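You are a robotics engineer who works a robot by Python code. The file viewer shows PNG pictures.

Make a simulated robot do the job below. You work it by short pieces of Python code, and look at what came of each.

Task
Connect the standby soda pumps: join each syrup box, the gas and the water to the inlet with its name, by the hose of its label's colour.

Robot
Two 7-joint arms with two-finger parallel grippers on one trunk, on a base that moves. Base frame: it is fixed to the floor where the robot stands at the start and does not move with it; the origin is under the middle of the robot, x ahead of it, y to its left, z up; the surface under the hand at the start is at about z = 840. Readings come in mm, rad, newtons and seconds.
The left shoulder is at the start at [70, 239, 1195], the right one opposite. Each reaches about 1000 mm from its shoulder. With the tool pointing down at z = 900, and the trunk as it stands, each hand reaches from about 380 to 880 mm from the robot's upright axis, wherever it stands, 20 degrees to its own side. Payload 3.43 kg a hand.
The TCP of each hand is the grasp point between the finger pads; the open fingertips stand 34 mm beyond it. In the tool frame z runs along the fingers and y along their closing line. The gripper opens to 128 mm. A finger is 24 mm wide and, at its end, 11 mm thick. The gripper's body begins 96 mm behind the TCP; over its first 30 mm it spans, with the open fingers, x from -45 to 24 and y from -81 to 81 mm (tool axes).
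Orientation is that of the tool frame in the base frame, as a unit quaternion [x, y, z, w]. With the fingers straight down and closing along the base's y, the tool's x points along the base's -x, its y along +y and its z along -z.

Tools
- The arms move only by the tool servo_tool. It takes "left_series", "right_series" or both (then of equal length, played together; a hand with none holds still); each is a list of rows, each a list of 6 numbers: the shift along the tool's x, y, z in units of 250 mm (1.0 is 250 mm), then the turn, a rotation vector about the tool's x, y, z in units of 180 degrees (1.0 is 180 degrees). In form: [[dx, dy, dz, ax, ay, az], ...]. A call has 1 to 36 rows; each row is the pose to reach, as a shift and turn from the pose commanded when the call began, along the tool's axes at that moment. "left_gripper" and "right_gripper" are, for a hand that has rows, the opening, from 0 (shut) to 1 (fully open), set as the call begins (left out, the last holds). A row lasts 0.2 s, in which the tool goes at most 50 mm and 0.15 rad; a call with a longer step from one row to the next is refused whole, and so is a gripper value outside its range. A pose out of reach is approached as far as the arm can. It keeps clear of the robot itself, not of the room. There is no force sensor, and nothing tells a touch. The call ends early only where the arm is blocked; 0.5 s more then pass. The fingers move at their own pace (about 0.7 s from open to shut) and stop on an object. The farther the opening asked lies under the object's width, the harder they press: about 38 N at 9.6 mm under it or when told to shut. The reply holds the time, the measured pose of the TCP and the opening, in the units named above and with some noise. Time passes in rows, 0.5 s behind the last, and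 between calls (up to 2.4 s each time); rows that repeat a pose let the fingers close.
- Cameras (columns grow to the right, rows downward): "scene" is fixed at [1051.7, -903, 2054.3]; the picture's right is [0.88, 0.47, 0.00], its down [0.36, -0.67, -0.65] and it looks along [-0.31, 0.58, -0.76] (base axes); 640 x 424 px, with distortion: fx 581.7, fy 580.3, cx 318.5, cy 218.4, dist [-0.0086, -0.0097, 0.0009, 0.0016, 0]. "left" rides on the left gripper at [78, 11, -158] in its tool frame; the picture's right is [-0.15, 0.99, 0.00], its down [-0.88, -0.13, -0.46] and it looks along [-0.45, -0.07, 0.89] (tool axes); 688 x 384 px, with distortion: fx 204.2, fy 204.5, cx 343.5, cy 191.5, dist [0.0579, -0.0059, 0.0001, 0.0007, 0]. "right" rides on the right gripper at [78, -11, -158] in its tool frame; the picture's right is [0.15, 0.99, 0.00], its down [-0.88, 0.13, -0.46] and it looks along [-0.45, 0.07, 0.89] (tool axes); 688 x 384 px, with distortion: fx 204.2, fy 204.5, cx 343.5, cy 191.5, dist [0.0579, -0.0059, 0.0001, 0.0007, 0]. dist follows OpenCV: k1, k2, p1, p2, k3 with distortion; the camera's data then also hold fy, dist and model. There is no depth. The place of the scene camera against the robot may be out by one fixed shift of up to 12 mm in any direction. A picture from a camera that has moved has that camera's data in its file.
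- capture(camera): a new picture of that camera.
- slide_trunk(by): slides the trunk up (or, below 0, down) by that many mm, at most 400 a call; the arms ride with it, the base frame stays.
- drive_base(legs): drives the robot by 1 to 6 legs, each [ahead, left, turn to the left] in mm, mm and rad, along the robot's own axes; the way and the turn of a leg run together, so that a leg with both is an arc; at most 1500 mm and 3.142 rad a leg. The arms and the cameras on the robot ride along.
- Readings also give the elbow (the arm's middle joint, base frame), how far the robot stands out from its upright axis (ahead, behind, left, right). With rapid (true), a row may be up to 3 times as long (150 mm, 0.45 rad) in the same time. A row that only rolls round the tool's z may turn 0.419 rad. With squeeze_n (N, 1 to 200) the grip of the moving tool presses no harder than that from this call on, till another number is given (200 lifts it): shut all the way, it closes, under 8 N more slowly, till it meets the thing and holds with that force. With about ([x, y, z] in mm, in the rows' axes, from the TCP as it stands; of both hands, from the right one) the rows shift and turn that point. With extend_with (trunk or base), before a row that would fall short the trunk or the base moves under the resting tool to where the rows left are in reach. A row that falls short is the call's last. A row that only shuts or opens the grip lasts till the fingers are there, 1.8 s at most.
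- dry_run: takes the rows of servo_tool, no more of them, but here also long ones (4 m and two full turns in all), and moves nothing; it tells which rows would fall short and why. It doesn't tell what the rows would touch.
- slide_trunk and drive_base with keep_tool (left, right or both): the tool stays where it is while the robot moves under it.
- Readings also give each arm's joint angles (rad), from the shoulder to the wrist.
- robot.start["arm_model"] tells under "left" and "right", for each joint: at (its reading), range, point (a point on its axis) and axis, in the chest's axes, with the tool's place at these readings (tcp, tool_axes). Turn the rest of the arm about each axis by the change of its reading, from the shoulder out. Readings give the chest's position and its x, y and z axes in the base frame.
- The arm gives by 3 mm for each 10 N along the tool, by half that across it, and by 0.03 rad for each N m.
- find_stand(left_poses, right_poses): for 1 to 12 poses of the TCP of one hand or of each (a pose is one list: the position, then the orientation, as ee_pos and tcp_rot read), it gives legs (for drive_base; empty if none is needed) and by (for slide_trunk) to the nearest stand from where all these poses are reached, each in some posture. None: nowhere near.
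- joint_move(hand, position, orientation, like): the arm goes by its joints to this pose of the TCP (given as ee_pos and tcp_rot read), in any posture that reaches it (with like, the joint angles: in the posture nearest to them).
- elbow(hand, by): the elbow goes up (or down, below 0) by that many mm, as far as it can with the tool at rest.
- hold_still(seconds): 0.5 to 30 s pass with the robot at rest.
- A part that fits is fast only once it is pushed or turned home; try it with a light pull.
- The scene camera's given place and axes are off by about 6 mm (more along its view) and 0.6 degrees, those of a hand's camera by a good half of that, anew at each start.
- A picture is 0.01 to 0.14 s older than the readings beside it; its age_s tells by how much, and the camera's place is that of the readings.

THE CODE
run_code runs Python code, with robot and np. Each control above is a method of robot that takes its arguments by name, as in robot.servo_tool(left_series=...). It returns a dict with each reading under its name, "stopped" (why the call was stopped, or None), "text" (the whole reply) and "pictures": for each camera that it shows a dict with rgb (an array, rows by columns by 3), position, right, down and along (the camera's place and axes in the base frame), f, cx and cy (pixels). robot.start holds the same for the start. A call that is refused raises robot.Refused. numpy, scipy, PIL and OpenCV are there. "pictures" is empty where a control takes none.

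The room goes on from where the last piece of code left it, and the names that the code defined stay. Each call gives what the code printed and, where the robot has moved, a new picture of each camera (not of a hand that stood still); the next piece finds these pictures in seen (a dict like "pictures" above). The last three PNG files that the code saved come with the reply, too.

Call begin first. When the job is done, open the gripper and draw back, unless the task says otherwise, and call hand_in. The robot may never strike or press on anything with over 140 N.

Request:
begin()

```text
The code runs in /workdir/runs/start0.
time: 0.0
left_ee_pos: [501.6, 252.2, 1202.4]
left_tcp_rot: [0.0, 1.0, -0.001, 0.0]
left_gripper_width: 128.0
left_joint angles: [1.826, 0.806, -1.196, 1.939, 1.967, -2.011, 1.257]
left_elbow: [373.4, 526.5, 1285.5]
right_ee_pos: [493.3, -169.6, 1259.2]
right_tcp_rot: [0.0, 1.0, 0.0, -0.001]
right_gripper_width: 128.2
right_joint angles: [2.162, 0.646, -1.52, 1.84, -0.997, 1.819, -1.864]
right_elbow: [369.2, -472.8, 1399.3]
trunk travel left (down, up): [-675.0, 265.0]
robot x, y, heading: [-1.9, -1.4, 0.001]
stands out: [552.0, 299.0, 608.0, 541.0]
chest position: [5.4, 1.0, 1195.4]
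chest axes: [[1.0, 0.0, -0.0039], [0.0, 1.0, -0.0003], [0.0039, 0.0003, 1.0]]
at 0 s; pictures: scene, right, left
```

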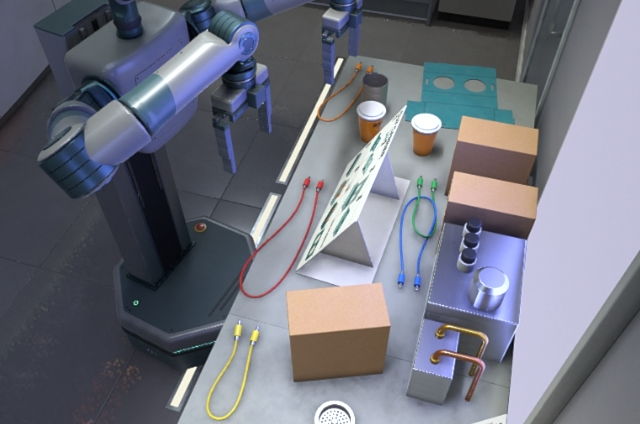

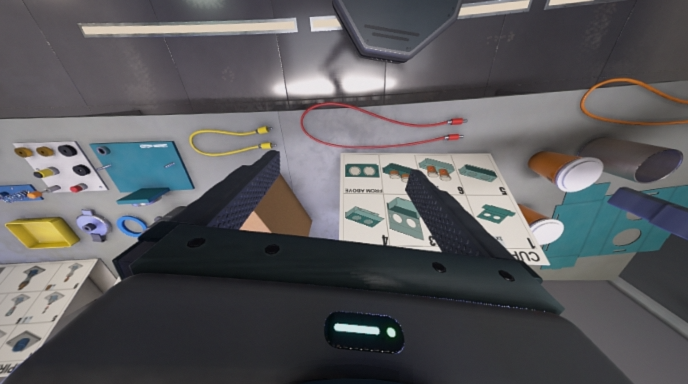

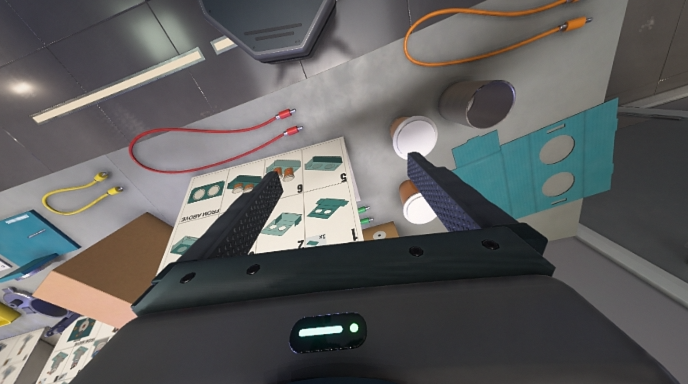

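```python
import numpy as np, cv2, json
from PIL import Image
print(robot.start.keys())
for k,v in robot.start['pictures'].items():
    print(k,{kk:(vv if kk!='rgb' else vv.shape) for kk,vv in v.items()})
print(robot.start['arm_model'])
print(robot.start['text'])
def save(rgb,name,s=2,box=None):
    im=Image.fromarray(np.asarray(rgb).astype(np.uint8))
    if box: im=im.crop(box)
    im=im.resize((int(im.width*s),int(im.height*s)),Image.LANCZOS)
    im.save(name)
save(robot.start['pictures']['scene']['rgb'],'a.png',2.5)
save(robot.start['pictures']['scene']['rgb'],'b.png',4,(330,100,600,424))
```

```text
dict_keys(['stopped', 'text', 'time', 'left_ee_pos', 'left_tcp_rot', 'left_gripper_width', 'left_joint angles', 'left_elbow', 'right_ee_pos', 'right_tcp_rot', 'right_gripper_width', 'right_joint angles', 'right_elbow', 'trunk travel left (down, up)', 'robot x, y, heading', 'stands out', 'chest position', 'chest axes', 'pictures', 'arm_model'])
scene {'position': array([1051.7, -903. , 2054.3]), 'right': array([0.8805, 0.4741, 0.    ]), 'down': array([ 0.3587, -0.6663, -0.6538]), 'along': array([-0.3099,  0.5756, -0.7567]), 'f': 581.7, 'cx': 318.5, 'cy': 218.4, 'fy': 580.3, 'dist': array([-0.0086, -0.0097,  0.0009,  0.0016,  0.    ]), 'model': 'radial', 'age_s': 0.055, 'rgb': (424, 640, 3)}
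right {'position': array([ 415.6, -182.2, 1417.6]), 'right': array([-1.453e-01,  9.894e-01,  8.000e-04]), 'down': array([0.8813, 0.129 , 0.4547]), 'along': array([ 0.4497,  0.0667, -0.8907]), 'f': 204.2, 'cx': 343.5, 'cy': 191.5, 'fy': 204.5, 'dist': array([ 0.0579, -0.0059,  0.0001,  0.0007,  0.    ]), 'model': 'radial', 'age_s': 0.024, 'rgb': (384, 688, 3)}
left {'position': array([ 423.6,  264.8, 1362.1]), 'right': array([ 1.471e-01,  9.891e-01, -3.000e-04]), 'down': array([ 0.881 , -0.1309,  0.4546]), 'along': array([ 0.4497, -0.0671, -0.8907]), 'f': 204.2, 'cx': 343.5, 'cy': 191.5, 'fy': 204.5, 'dist': array([ 0.0579, -0.0059,  0.0001,  0.0007,  0.    ]), 'model': 'radial', 'age_s': 0.026, 'rgb': (384, 688, 3)}
{'left': {'at': [1.82492, 0.80547, -1.1952, 1.93836, 1.96664, -2.00975, 1.25594], 'range': [[-1.15192, 2.96706], [-0.40143, 2.56563], [-2.56563, 2.56563], [0.03491, 2.51327], [-2.86234, 2.86234], [-2.00713, 2.00713], [-3.00197, 3.00197]], 'point': [[65.4, 162.9, 0.7], [65.4, 239.1, 0.7], [151.5, 331.8, 23.4], [370.4, 527.0, 93.7], [427.2, 448.7, 151.2], [490.7, 251.7, 249.0], [491.1, 251.7, 194.0]], 'axis': [[0.0, -1.0, -0.0003], [-0.2552, -0.0003, 0.9669], [-0.6698, -0.7212, -0.177], [0.4932, -0.2539, -0.832], [-0.2774, 0.8607, -0.427], [-0.9509, -0.3094, -0.0059], [-0.0063, 0.0003, 1.0]], 'slides': [False, False, False, False, False, False, False], 'tcp': [492.2, 251.6, 13.0], 'tool_axes': [[-1.0, 0.0002, -0.0063], [0.0002, 1.0, -0.0003], [0.0063, -0.0003, -1.0]]}, 'right': {'at': [2.16229, 0.64664, -1.51966, 1.83888, -0.99606, 1.81916, -1.86314], 'range': [[-1.15192, 2.96706], [-0.40143, 2.56563], [-2.56563, 2.56563], [0.03491, 2.51327], [-2.86234, 2.86234], [-2.00713, 2.00713], [-3.00197, 3.00197]], 'point': [[65.4, -163.7, 0.6], [65.4, -239.8, 0.5], [150.3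, -317.3, 58.0], [363.8, -472.0, 204.6], [418.6, -384.1, 248.7], [482.2, -171.6, 305.4], [482.5, -171.6, 250.4]], 'axis': [[0.0, -1.0, -0.0003], [0.5608, 0.0003, -0.828], [0.6608, -0.6026, 0.4474], [-0.5855, -0.041, 0.8096], [0.2778, 0.9281, 0.2479], [-0.9575, 0.2883, -0.0064], [0.0067, 0.0003, -1.0]], 'slides': [False, False, False, False, False, False, False], 'tcp': [483.8, -171.6, 69.4], 'tool_axes': [[-1.0, 0.0, -0.0067], [0.0, 1.0, 0.0003], [0.0067, 0.0003, -1.0]]}}
time: 0.0
left_ee_pos: [501.6, 252.2, 1202.4]
left_tcp_rot: [0.0, 1.0, -0.001, 0.0]
left_gripper_width: 128.0
left_joint angles: [1.826, 0.806, -1.196, 1.939, 1.967, -2.011, 1.257]
left_elbow: [373.4, 526.5, 1285.5]
right_ee_pos: [493.3, -169.6, 1259.2]
right_tcp_rot: [0.0, 1.0, 0.0, -0.001]
right_gripper_width: 128.2
right_joint angles: [2.162, 0.646, -1.52, 1.84, -0.997, 1.819, -1.864]
right_elbow: [369.2, -472.8, 1399.3]
trunk travel left (down, up): [-675.0, 265.0]
robot x, y, heading: [-1.9, -1.4, 0.001]
stands out: [552.0, 299.0, 608.0, 541.0]
chest position: [5.4, 1.0, 1195.4]
chest axes: [[1.0, 0.0, -0.0039], [0.0, 1.0, -0.0003], [0.0039, 0.0003, 1.0]]
at 0 s; pictures: a.png, b.png
```

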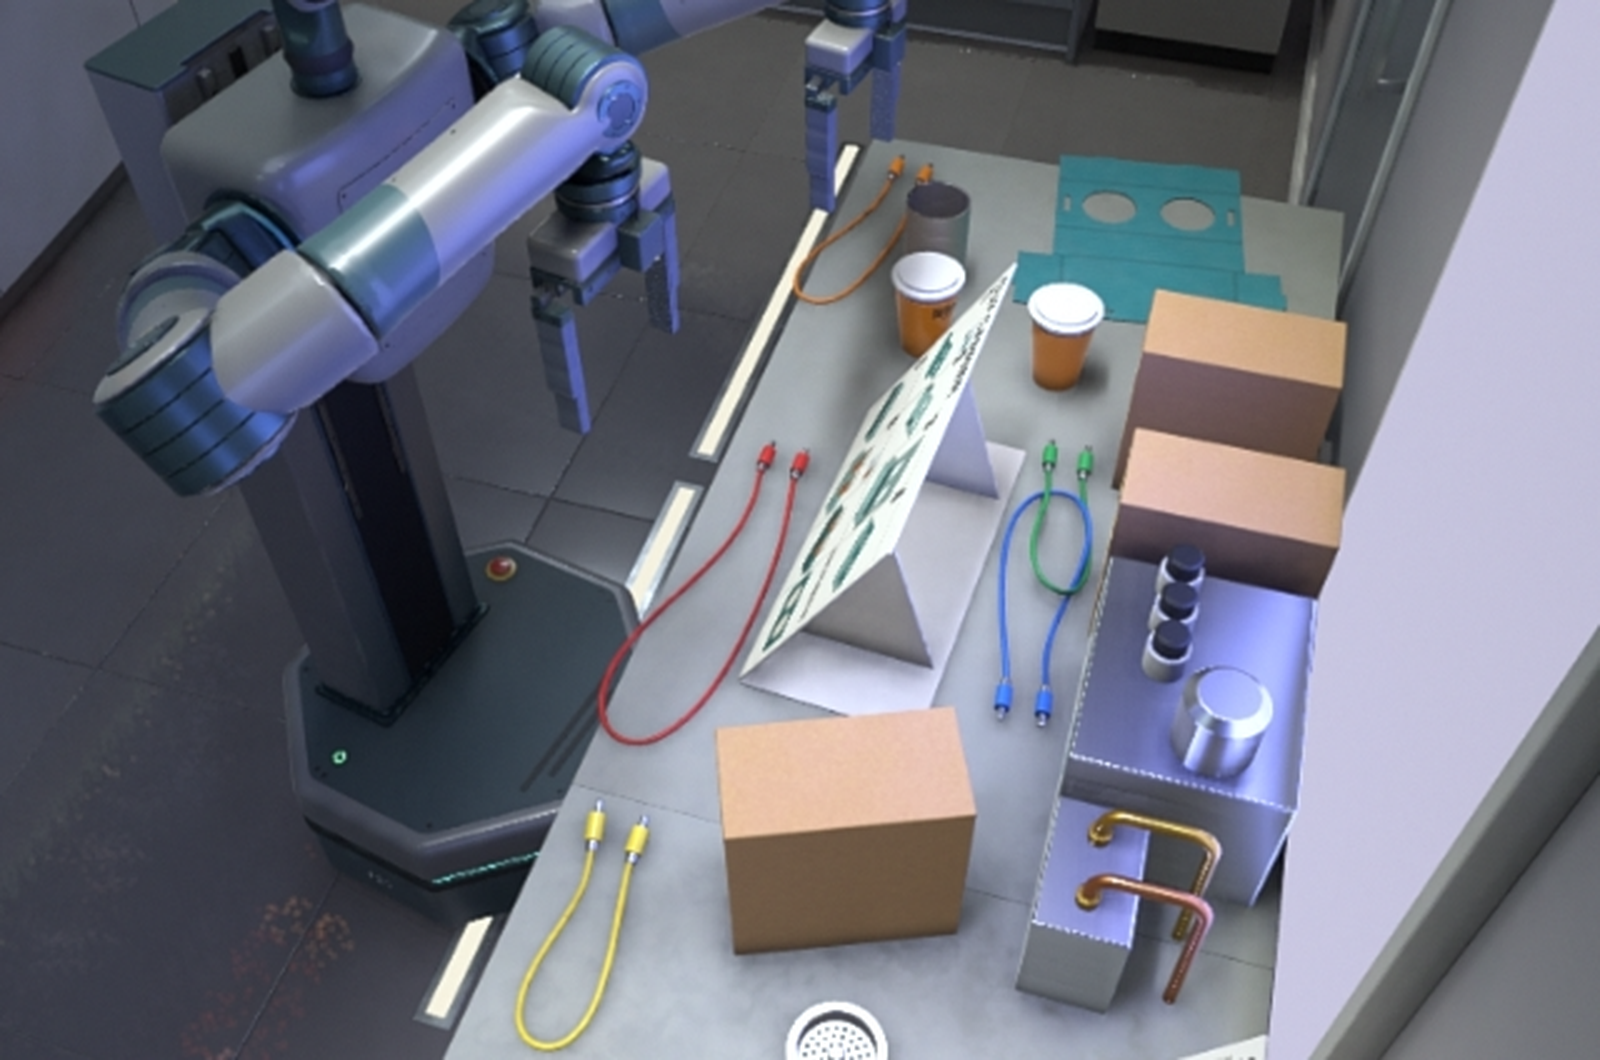

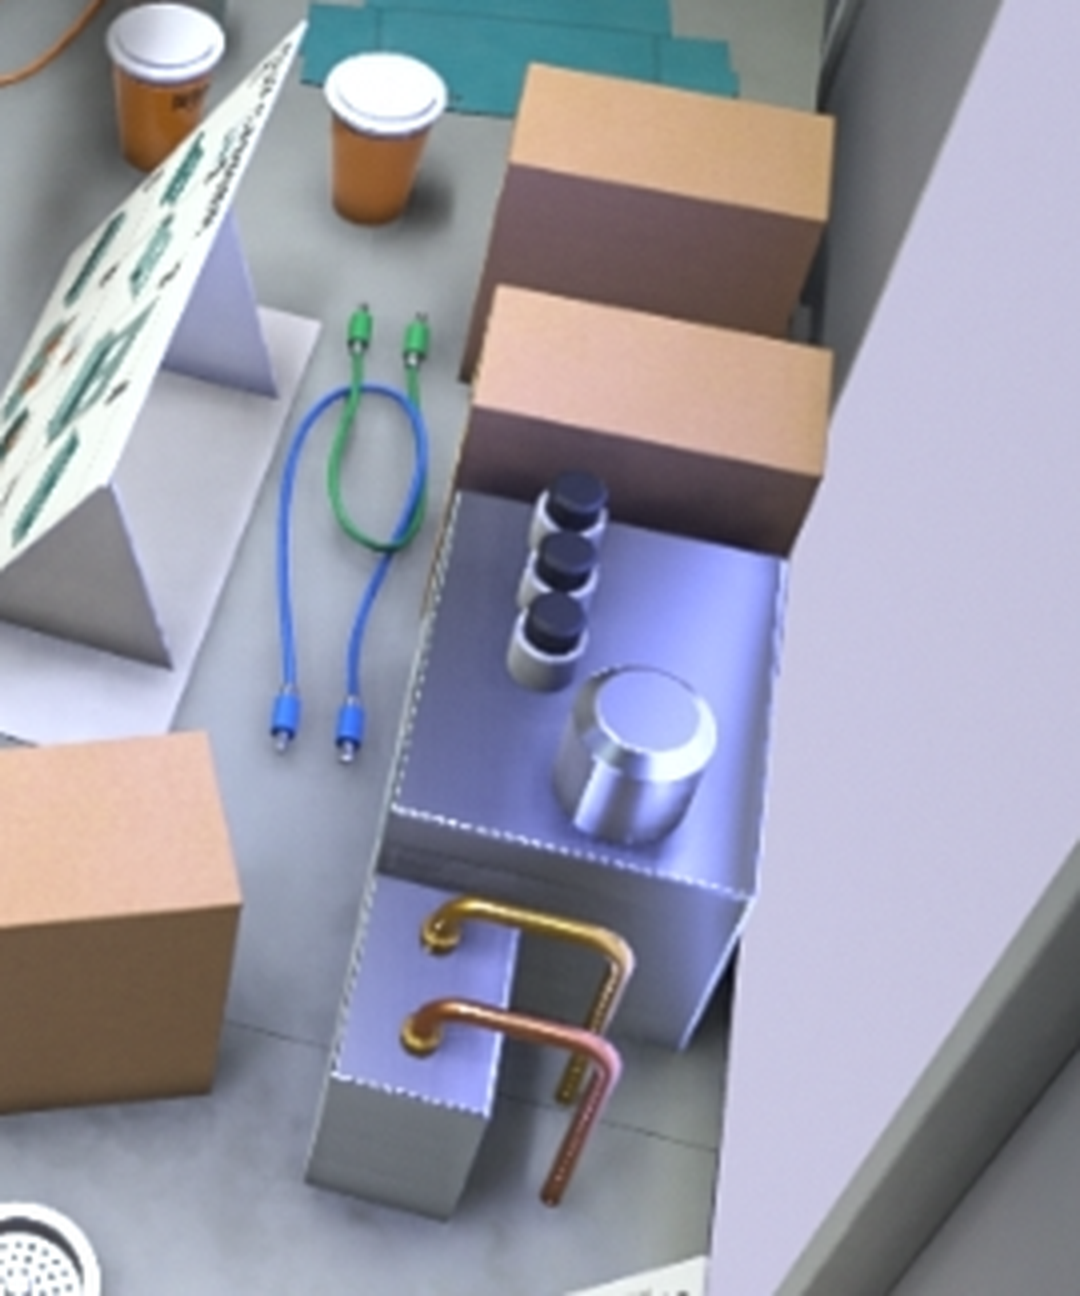

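```python
from scipy.spatial.transform import Rotation as Rot, Slerp
np.set_printoptions(precision=1,suppress=True,linewidth=160)
def K(c): return np.array([[c['f'],0,c['cx']],[0,c.get('fy',c['f']),c['cy']],[0,0,1.]])
def Rc(c): return np.array([c['right'],c['down'],c['along']]).T
def ray(c,u,v):
    p=cv2.undistortPointsIter(np.array([[[u,v]]],float),K(c),np.array(c['dist'],float),None,None,(cv2.TERM_CRITERIA_COUNT|cv2.TERM_CRITERIA_EPS,100,1e-9))[0,0]
    d=Rc(c)@np.array([p[0],p[1],1.]); return np.array(c['position'],float),d/np.linalg.norm(d)
def onz(c,u,v,z):
    o,d=ray(c,u,v); return o+d*(z-o[2])/d[2]
def onplane(c,u,v,p0,n):
    o,d=ray(c,u,v); return o+d*np.dot(np.array(p0)-o,n)/np.dot(d,n)
def proj(c,P):
    P=np.atleast_2d(np.array(P,float))
    pc=(P-np.array(c['position']))@Rc(c)
    x=pc[:,0]/pc[:,2];y=pc[:,1]/pc[:,2]
    k1,k2,p1,p2,k3=c['dist'];r2=x*x+y*y
    f=1+k1*r2+k2*r2**2+k3*r2**3
    xd=x*f+2*p1*x*y+p2*(r2+2*x*x);yd=y*f+p1*(r2+2*y*y)+2*p2*x*y
    return np.stack([c['f']*xd+c['cx'],c.get('fy',c['f'])*yd+c['cy']],1)
def tri(obs):
    A=np.zeros((3,3));b=np.zeros(3);rs=[]
    for c,u,v in obs:
        o,d=ray(c,u,v);M=np.eye(3)-np.outer(d,d);A+=M;b+=M@o;rs.append((o,M))
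    P=np.linalg.solve(A,b)
    return P,[round(float(np.linalg.norm(M@(P-o))),1) for o,M in rs]
S0=robot.start['pictures']
sc=S0['scene']
pts={'red1':(766,458),'red2':(798,465),'yel1':(595,826),'yel2':(638,838),'or1':(896,167),'or2':(925,175),'g1':(1049,456),'g2':(1085,461),'b1':(1003,696),'b2':(1044,703),
'edge1':(875,140),'edge2':(575,790),'edge3':(445,1059),'far corner':(1343,212),'box3 bl':(735,953),'box3 br':(958,933),'man fl':(1018,988),'man fr':(1105,1008),'pump back':(1253,903),'box1 fl':(1115,488),'sign1':(740,680),'sign2':(1024,450),'sign3':(932,708),'cup2':(1057,378),'cup1':(922,345)}
for k,(u,v) in pts.items(): print(k,onz(sc,u/2.5,v/2.5,845 if k[0] in 'rygo' or k in('b1','b2') else 840))
save(S0['right']['rgb'],'a.png',2.5)
save(S0['left']['rgb'],'b.png',2.5)
```

```text
red1 [461.4 119.3 845. ]
red2 [499.5 126.9 845. ]
yel1 [ 555.  -380.8  845. ]
yel2 [ 597.5 -372.3  845. ]
or1 [342.7 712.4 845. ]
or2 [387.2 714.3 845. ]
g1 [749.1 277.9 845. ]
g2 [788.8 290.1 845. ]
b1 [834.9 -60.7 845. ]
b2 [874.5 -49.1 845. ]
edge1 [283.5 765.4 840. ]
edge2 [ 514.2 -354.8  840. ]
edge3 [ 564.8 -626.9  840. ]
far corner [928.5 916.1 840. ]
box3 bl [ 733.4 -426.9  840. ]
box3 br [ 899.8 -315.3  840. ]
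man fl [ 967.2 -337.9  840. ]
man fr [1040.5 -319.   840. ]
pump back [1124.1 -161.2  840. ]
box1 fl [833.3 270.7 840. ]
sign1 [ 589.7 -166.3  840. ]
sign2 [718.4 278.1 840. ]
sign3 [ 776.9 -104.7  840. ]
cup2 [706.4 412.6 840. ]
cup1 [534.9 389.4 840. ]
at 0 s; pictures: a.png, b.png
```

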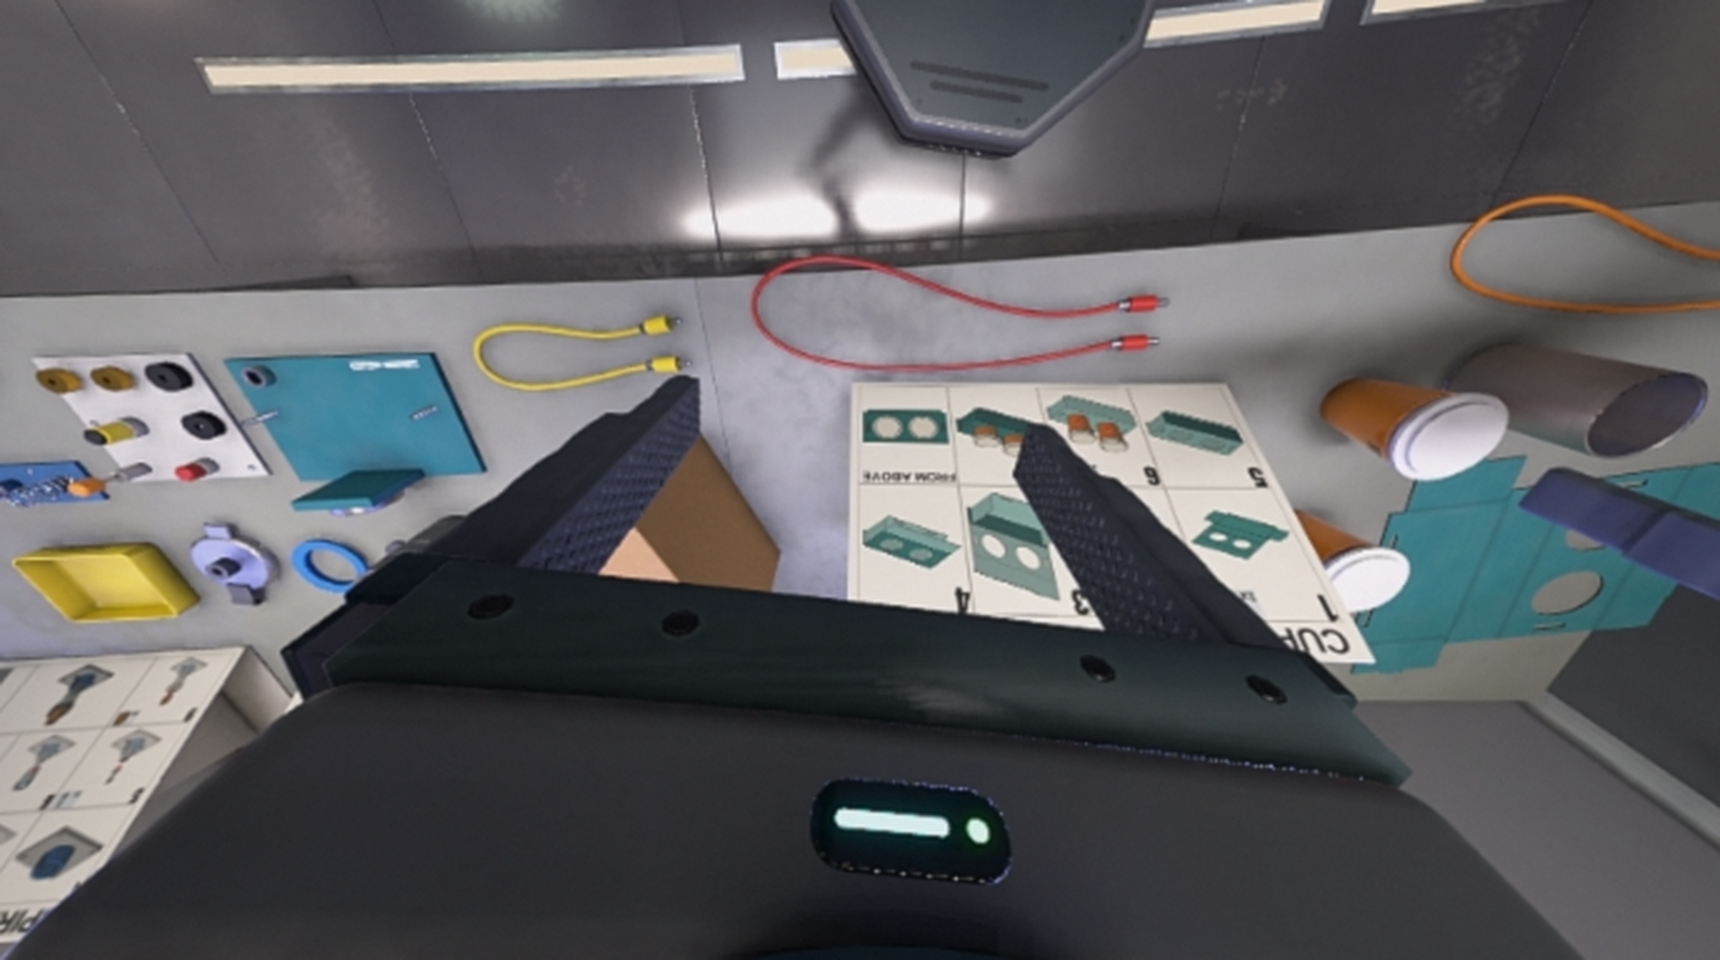

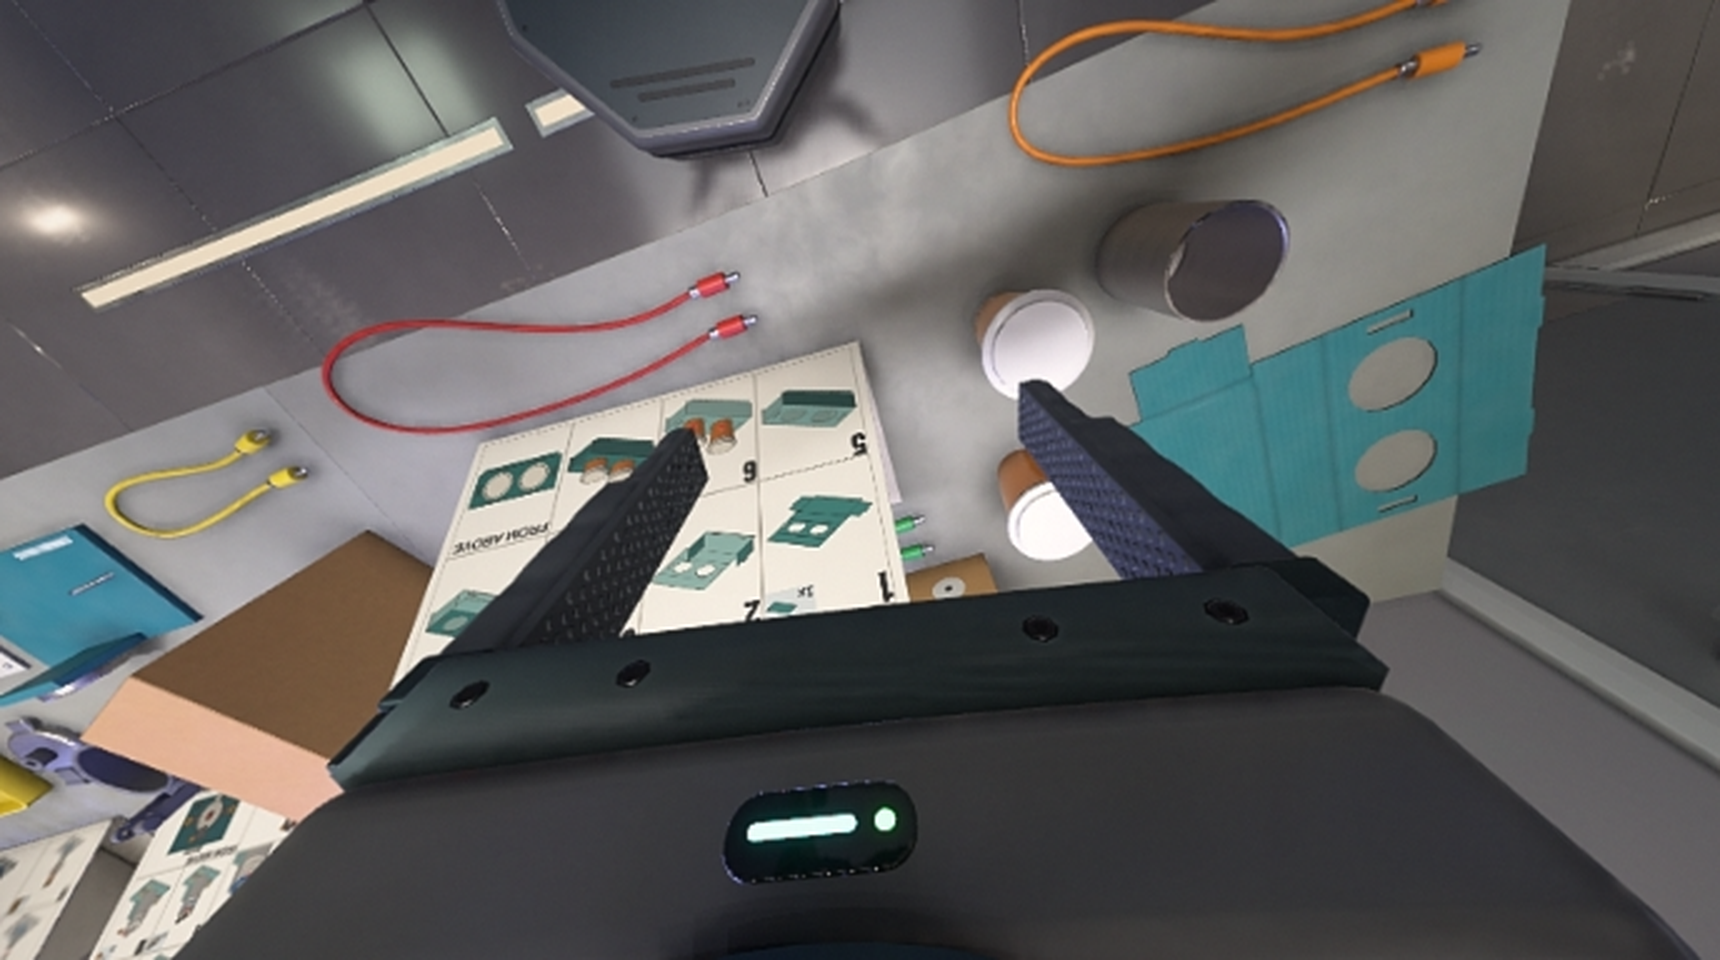

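```python
import time
r,l=S0['right'],S0['left']
def t(*a): return tri([(c,u/2.5,v/2.5) for c,u,v in a])
print('sign top left',t((sc,1018,265),(r,1376,661)))
print('sign bottom left',t((r,1226,384),(l,858,343)))
print('sign bottom right',t((sc,740,678),(r,852,383),(l,480,443)))
print('red1',t((sc,766,458),(r,1143,303),(l,712,286)))
print('red2',t((sc,798,465),(r,1135,343),(l,731,328)))
print('yel1',t((sc,595,826),(r,657,325),(l,252,442)))
print('box3 top',t((sc,716,730),(r,635,527),(l,132,678)),t((sc,724,838),(l,84,738)))
print('cup1 lid',t((sc,928,272),(r,1455,437),(l,1040,348)))
print('can',t((sc,938,200),(r,1647,411),(l,1228,260)))
YAW=np.radians(11.4)
U=np.array([np.cos(YAW),np.sin(YAW),0]);W=np.array([-np.sin(YAW),np.cos(YAW),0]);Z=np.array([0,0,1.])
def toC(P): P=np.array(P,float); return np.array([P@U,P@W,P[2]])
def C(u,w,z): return u*U+w*W+z*Z
# vertical edges from the scene camera
def vert(bot,top,z0=840):
    B=onz(sc,bot[0]/2.5,bot[1]/2.5,z0);o,d=ray(sc,top[0]/2.5,top[1]/2.5)
    tt=np.dot(B[:2]-o[:2],d[:2])/np.dot(d[:2],d[:2]);return toC(B),toC(o+tt*d)
print('box3',vert((735,953),(724,838)),vert((958,933),(975,813)))
print('man',vert((1018,988),(1033,922)),vert((1105,1008),(1130,944)))
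print('pump',vert((1253,903),(1296,808)))
print('box1',vert((1115,488),(1142,352)))
```

```text
sign top left (array([ 679.3,  277.2, 1097.9]), [0.4, 0.4])
sign bottom left (array([529.8, 247.5, 849.7]), [3.4, 3.4])
sign bottom right (array([ 585.6, -166.5,  843.5]), [4.1, 2.0, 3.9])
red1 (array([460., 121., 847.]), [3.0, 5.1, 2.8])
red2 (array([499.2, 128.4, 848.1]), [3.2, 4.8, 2.7])
yel1 (array([ 552.1, -382.2,  847.8]), [3.8, 1.3, 4.0])
box3 top (array([ 674. , -341.2, 1046.3]), [3.5, 5.9, 5.1]) (array([ 729.5, -430. , 1046.4]), [3.0, 3.0])
cup1 lid (array([532.4, 392.4, 953. ]), [0.9, 5.0, 4.3])
can (array([488.1, 515.6, 962.5]), [0.9, 6.0, 5.3])
box3 (array([ 634.5, -563.4,  840. ]), array([ 632.7, -564.2, 1044.6])) (array([ 819.8, -487. ,  840. ]), array([ 815.7, -487.2, 1048.1]))
man (array([ 881.3, -522.4,  840. ]), array([ 879. , -522.2,  964.8])) (array([ 956.9, -518.4,  840. ]), array([ 956.9, -518.4,  964.6]))
pump (array([1070.1, -380.2,  840. ]), array([1066.5, -379.1, 1004.2]))
box1 (array([870.4, 100.7, 840. ]), array([ 864.5,  100.7, 1044.9]))
at 0 s; pictures: none, as the robot has not moved
```

```python
R0=np.array([[-1,0,0],[0,1,0],[0,0,-1.]])
def ori(yaw=0,pitch=0,roll=0,side=0):
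    # yaw from the counter's normal; pitch: fingers tilt forward; side: fingers tilt to the left
    return Rot.from_euler('z',YAW+np.radians(yaw)).as_matrix()@Rot.from_euler('x',side,degrees=True).as_matrix()@Rot.from_euler('y',-pitch,degrees=True).as_matrix()@R0@Rot.from_euler('z',roll,degrees=True).as_matrix()
ST={'last':robot.start}
CMD={}
def meas(h,r=None):
    r=r or ST['last']
    return np.array(r[h+'_ee_pos'],float),Rot.from_quat(r[h+'_tcp_rot']).as_matrix()
def upd(r):
    ST['last']=r; return r
def cur(h):
    return CMD[h] if h in CMD else meas(h)
def path(p0,R_0,wps,step=35,astep=0.11):
    out=[]
    for p1,R1 in wps:
        p1=np.array(p1,float)
        rv=Rot.from_matrix(R_0.T@R1).as_rotvec()
        n=int(max(1,np.ceil(np.linalg.norm(p1-p0)/step),np.ceil(np.linalg.norm(rv)/astep)))
        for i in range(1,n+1):
            s=i/n; out.append((p0+(p1-p0)*s,R_0@Rot.from_rotvec(rv*s).as_matrix()))
        p0,R_0=p1,R1
    return out
def rows(p0,R_0,poses):
    return [list(map(float,np.r_[R_0.T@(p-p0)/250,Rot.from_matrix(R_0.T@R).as_rotvec()/np.pi])) for p,R in poses]
def show(h):
    p,R=meas(h);r=ST['last']
    s=f"{h} C={toC(p)} w={r[h+'_gripper_width']} elbowC={toC(r[h+'_elbow'])} q={np.round(r[h+'_joint angles'],2).tolist()}"
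    if h in CMD: s+=f" err={toC(p-CMD[h][0])} ang={np.degrees(np.linalg.norm(Rot.from_matrix(CMD[h][1].T@R).as_rotvec())):.1f}"
    print(s)
def go(h,wps,grip=None,step=35,astep=0.11,hold=0,quiet=False,**kw):
    if isinstance(wps,tuple): wps=[wps]
    p0,R_0=cur(h)
    poses=path(p0,R_0,wps,step,astep); poses+= [poses[-1]]*hold
    while poses:
        ch,poses=poses[:36],poses[36:]
        # keep each call's turn well under 180 degrees
        k=len(ch)
        for i,(p,R) in enumerate(ch):
            if np.linalg.norm(Rot.from_matrix(R_0.T@R).as_rotvec())>2.6: k=i;break
        poses=ch[k:]+poses;ch=ch[:k]
        a={h+'_series':rows(p0,R_0,ch)}
        if grip is not None: a[h+'_gripper']=grip
        r=upd(robot.servo_tool(**a,**kw))
        p0,R_0=ch[-1];CMD[h]=(p0,R_0)
        pm,Rm=meas(h)
        if r['stopped'] or 'short' in r['text']:
            print('!!',r['stopped'],r['text'][:600]);show(h);CMD.pop(h);return False
    if not quiet: show(h)
    return True
def dry(h,wps):
    if isinstance(wps,tuple): wps=[wps]
    p0,R_0=cur(h)
    r=robot.dry_run(**{h+'_series':rows(p0,R_0,wps)})
    print(r['text'][:900])
    return r
def cap(cam):
    r=robot.capture(camera=cam)
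    return r['pictures'][cam]
dry('right',(C(720,-380,1230),ori(0,35)))
dry('left',(C(700,230,1230),ori(0,35)))
```

```text
every row is in reach
every row is in reach
at 0 s; pictures: scene
```

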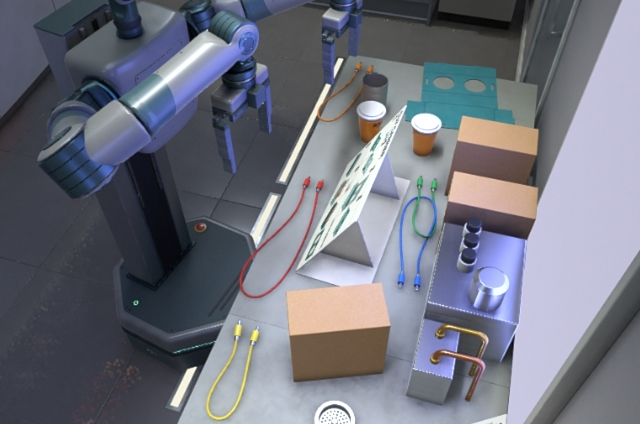

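```python
go('right',(C(760,-370,1200),ori(0,35)))
go('left',(C(760,200,1200),ori(0,35)))
V={}
def look(h,name,s=2.5,fn='a.png',flip=True):
    c=cap(h);V[name]=c
    im=Image.fromarray(c['rgb'].astype(np.uint8)).resize((int(688*s),int(384*s)),Image.LANCZOS)
    if flip: im=im.rotate(180)
    im.save(fn);return c
look('right','r1',fn='a.png');look('left','l1',fn='b.png');
```

```text
right C=[ 759.9 -370.9 1201.2] w=128.2 elbowC=[ 332.4 -522.6 1313. ] q=[1.88, 0.59, -1.56, 1.35, -1.69, 1.29, -2.55] err=[-0.1 -0.9  1.2] ang=0.2
left C=[ 759.2  198.6 1202.8] w=128.0 elbowC=[ 448.2  476.3 1295.3] q=[1.91, 0.9, -1.5, 1.76, 1.31, -1.56, 1.04] err=[-0.8 -1.4  2.8] ang=0.1
at 6 s; pictures: scene, right, left, a.png, b.png
```

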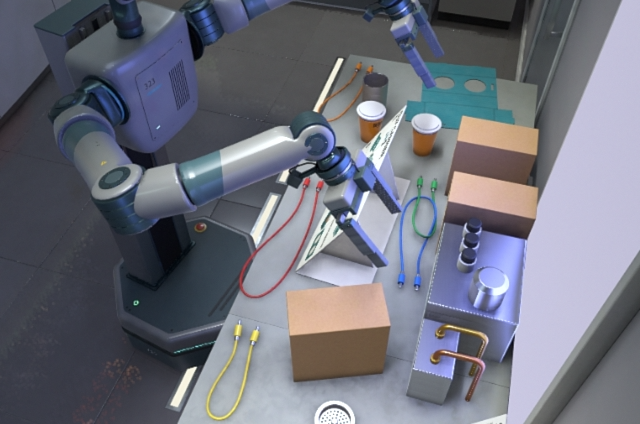

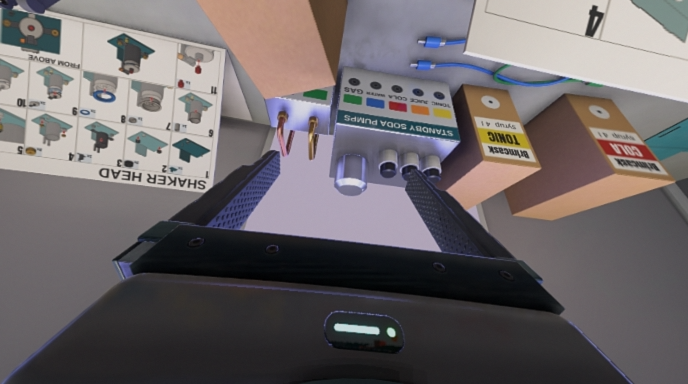

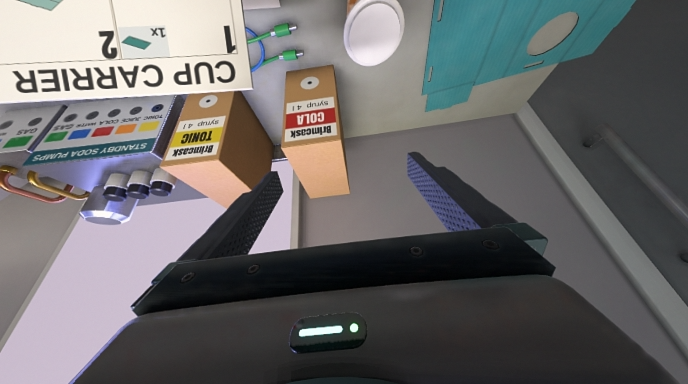

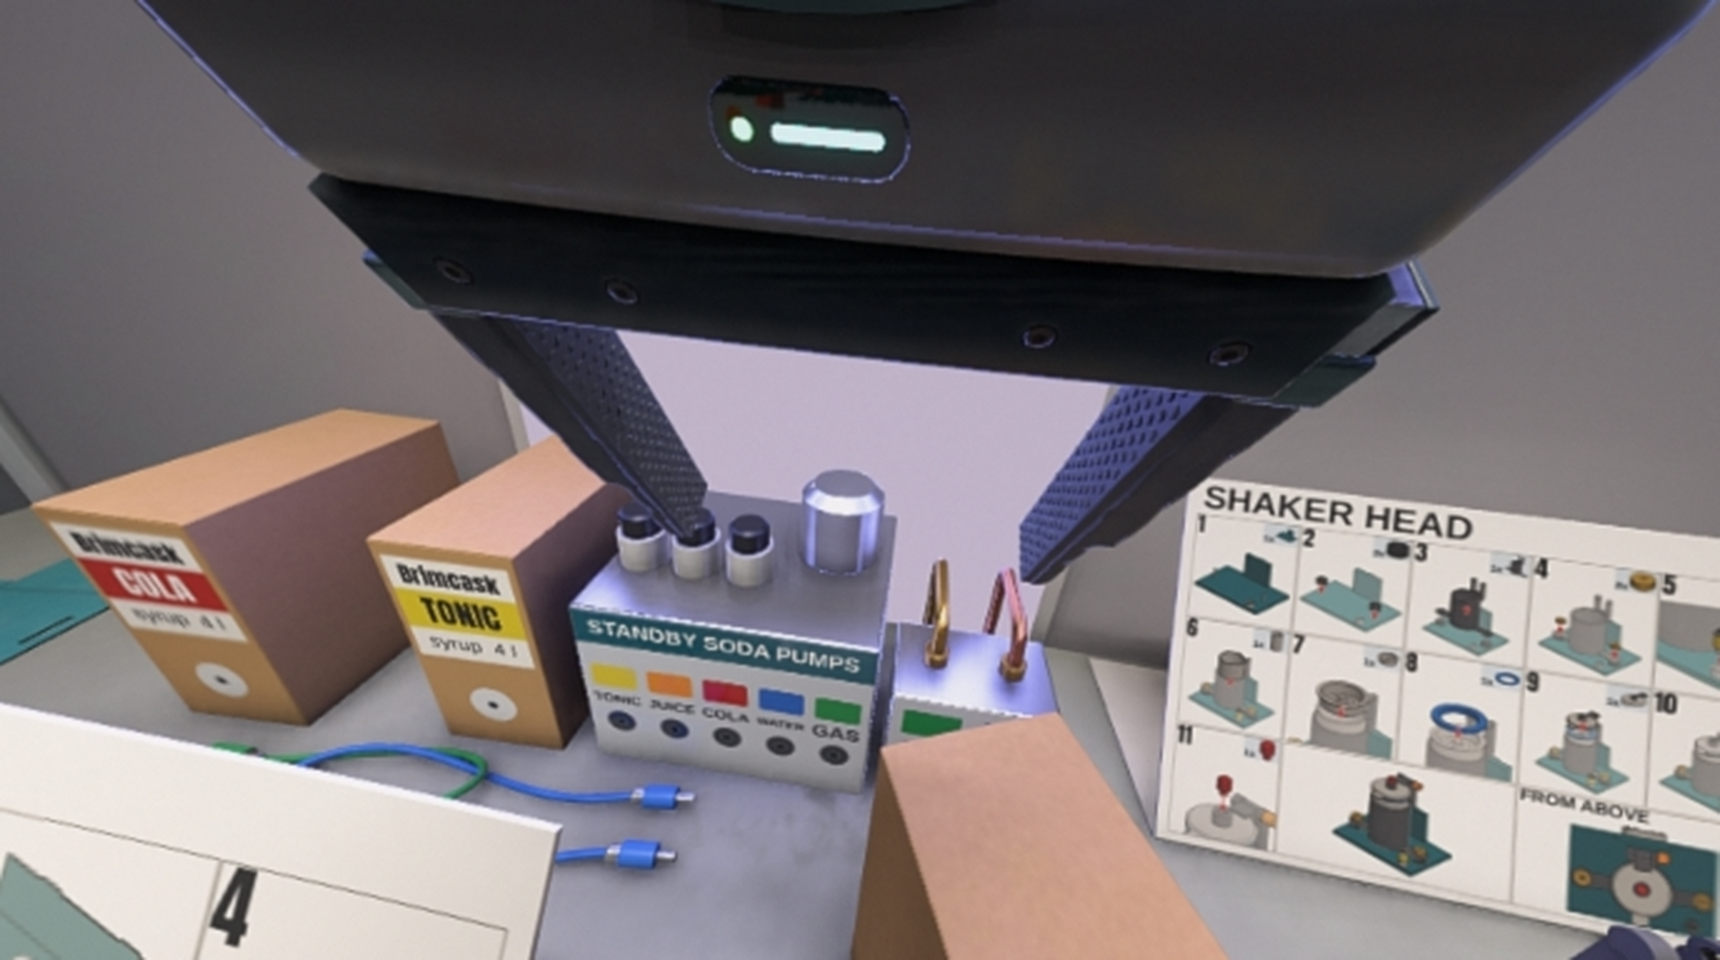

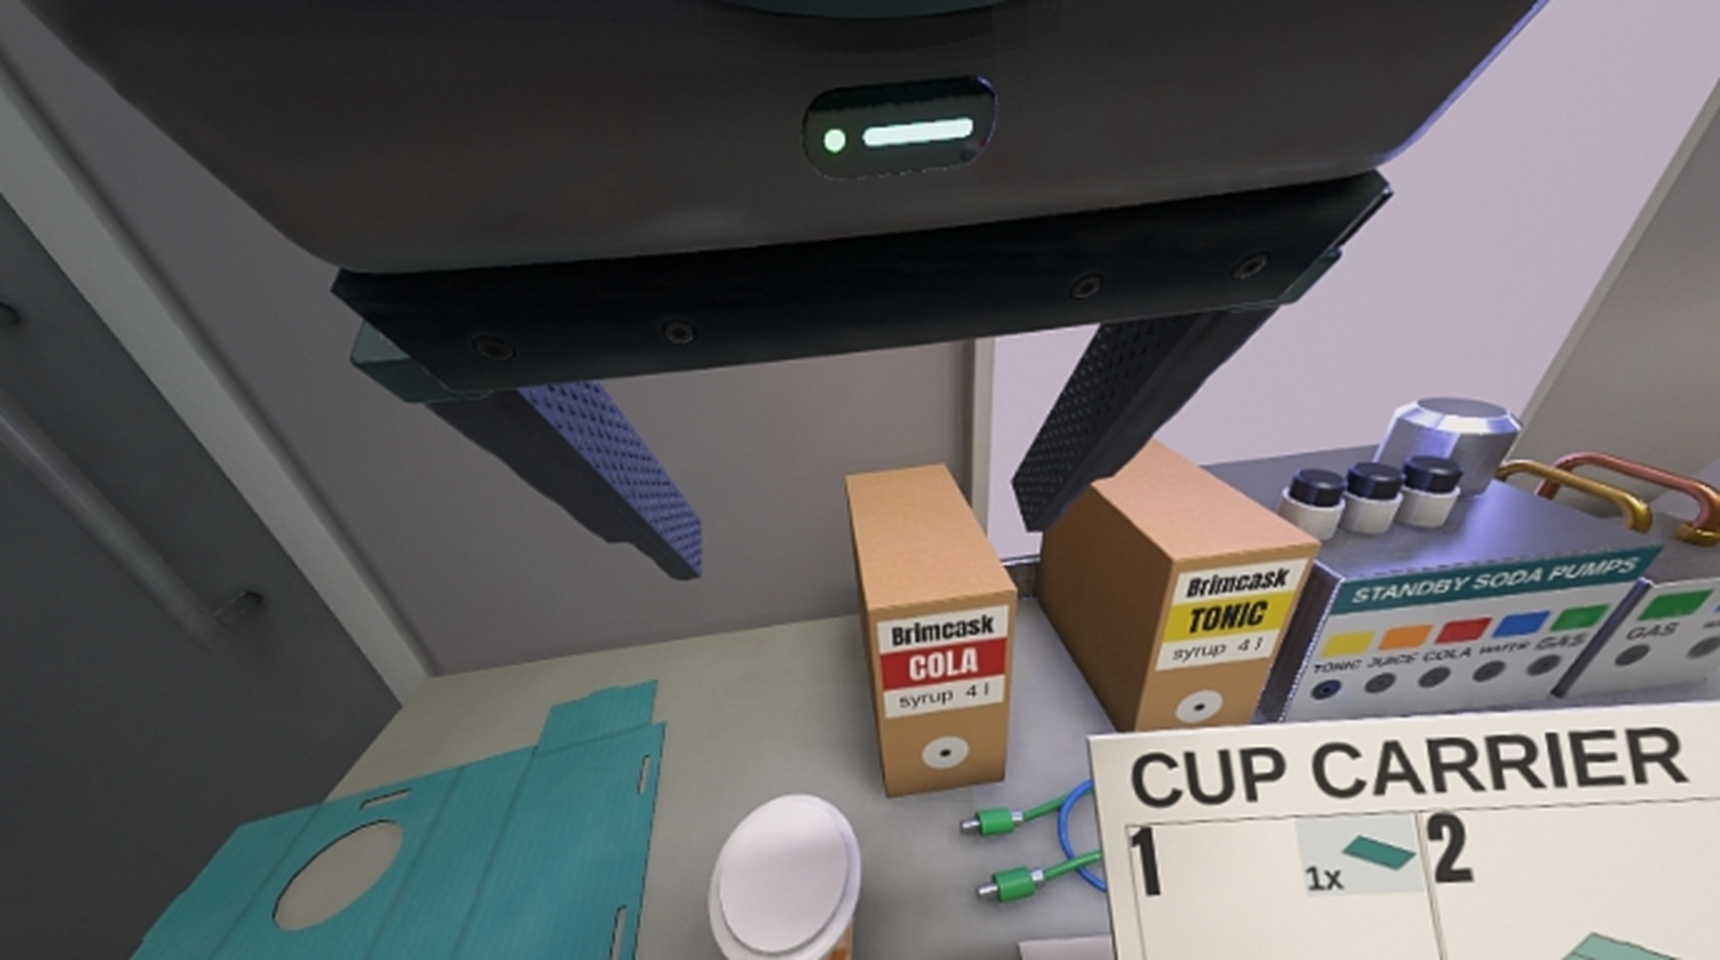

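```python
def F(name,x,y,s=2.5): return (V[name],(688*s-x)/s-0.5,(384*s-y)/s-0.5)
def T(*a):
    P,e=tri([F(*x) for x in a]);return toC(P),e
print('cola',T(('r1',222,681),('l1',945,753)))
print('tonic',T(('r1',493,705),('l1',1199,707)))
for n,a,b in [('iT',(622,720),(1326,690)),('iJ',(675,729),(1380,683)),('iC',(727,737),(1435,677)),('iW',(780,746),(1489,671)),('iG',(834,754),(1543,665))]:
    print(n,T(('r1',*a),('l1',*b)))
print('cola top fl',T(('r1',35,508),('l1',868,608)),'fr',T(('r1',184,527),('l1',1017,590)))
print('tonic top fl',T(('r1',368,540),('l1',1170,559)),'fr',T(('r1',515,561),('l1',1319,543)))
print('pump top fl',T(('r1',570,606),('l1',1337,579)),'fr',T(('r1',880,649),('l1',1663,546)))
print('cola bot fl',T(('r1',192,712),('l1',888,797)),'fr',T(('r1',308,724),('l1',1004,779)))
print('sign tr',tri([F('r1',560,826),(sc,893/2.5,552/2.5)]),toC(tri([F('r1',560,826),(sc,893/2.5,552/2.5)])[0]))
go('right',[(C(600,-600,1200),ori(15,40)),(C(540,-630,1050),ori(20,45))])
look('right','r2');
```

```text
cola (array([862.8, 143.2, 886.8]), [4.3, 4.3])
tonic (array([870.4, -75. , 888.7]), [2.8, 2.8])
iT (array([ 871.8, -183.6,  889.2]), [1.5, 1.5])
iJ (array([ 871.5, -229.2,  889.2]), [1.8, 1.8])
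iC (array([ 870.5, -273.7,  890.3]), [1.4, 1.4])
iW (array([ 870.1, -318.3,  890.2]), [1.2, 1.2])
iG (array([ 870.4, -363. ,  890.2]), [0.5, 0.5])
cola top fl (array([ 864.8,  194.2, 1045.9]), [5.4, 5.4]) fr (array([ 863.3,   92. , 1046.1]), [4.1, 4.1])
tonic top fl (array([ 874. ,  -21.9, 1046.1]), [3.9, 3.9]) fr (array([ 872.5, -126.6, 1045.4]), [3.1, 3.1])
pump top fl (array([ 875.9, -156.7, 1006.2]), [2.9, 2.9]) fr (array([ 872.4, -388.2, 1007.8]), [1.0, 1.0])
cola bot fl (array([863.7, 192.7, 839.2]), [5.0, 5.0]) fr (array([863.5,  92.2, 841.1]), [3.3, 3.3])
sign tr (array([ 736.7, -144.3, 1097.4]), [2.3, 2.3]) [ 693.7 -287.1 1097.4]
!! None time: 8.0
left_ee_pos: [705.4, 344.6, 1200.9]
left_tcp_rot: [-0.095, 0.949, 0.03, 0.298]
left_gripper_width: 128.0
left_joint angles: [1.908, 0.894, -1.499, 1.763, 1.307, -1.557, 1.042]
left_elbow: [346.8, 552.5, 1295.6]
right_ee_pos: [733.9, -405.7, 1201.4]
right_tcp_rot: [-0.183, 0.925, 0.064, 0.326]
right_gripper_width: 128.2
right_joint angles: [1.78, 1.033, -1.353, 1.536, -1.564, 1.297, -3.005]
right_elbow: [310.2, -591.7, 1253.3]
right hand out of reach, approached as far as the arm can: row 7 (row 7: joint 7 at its end (1 is at the shoulder); short by 10.0 mm and 0.017 rad)
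right joints
right C=[ 639.2 -542.8 1201.4] w=128.2 elbowC=[ 187.1 -641.3 1253.3] q=[1.78, 1.03, -1.35, 1.54, -1.56, 1.3, -3.0] err=[ 99.2  87.2 151.4] ang=10.9
at 8 s; pictures: scene, right, a.png
```

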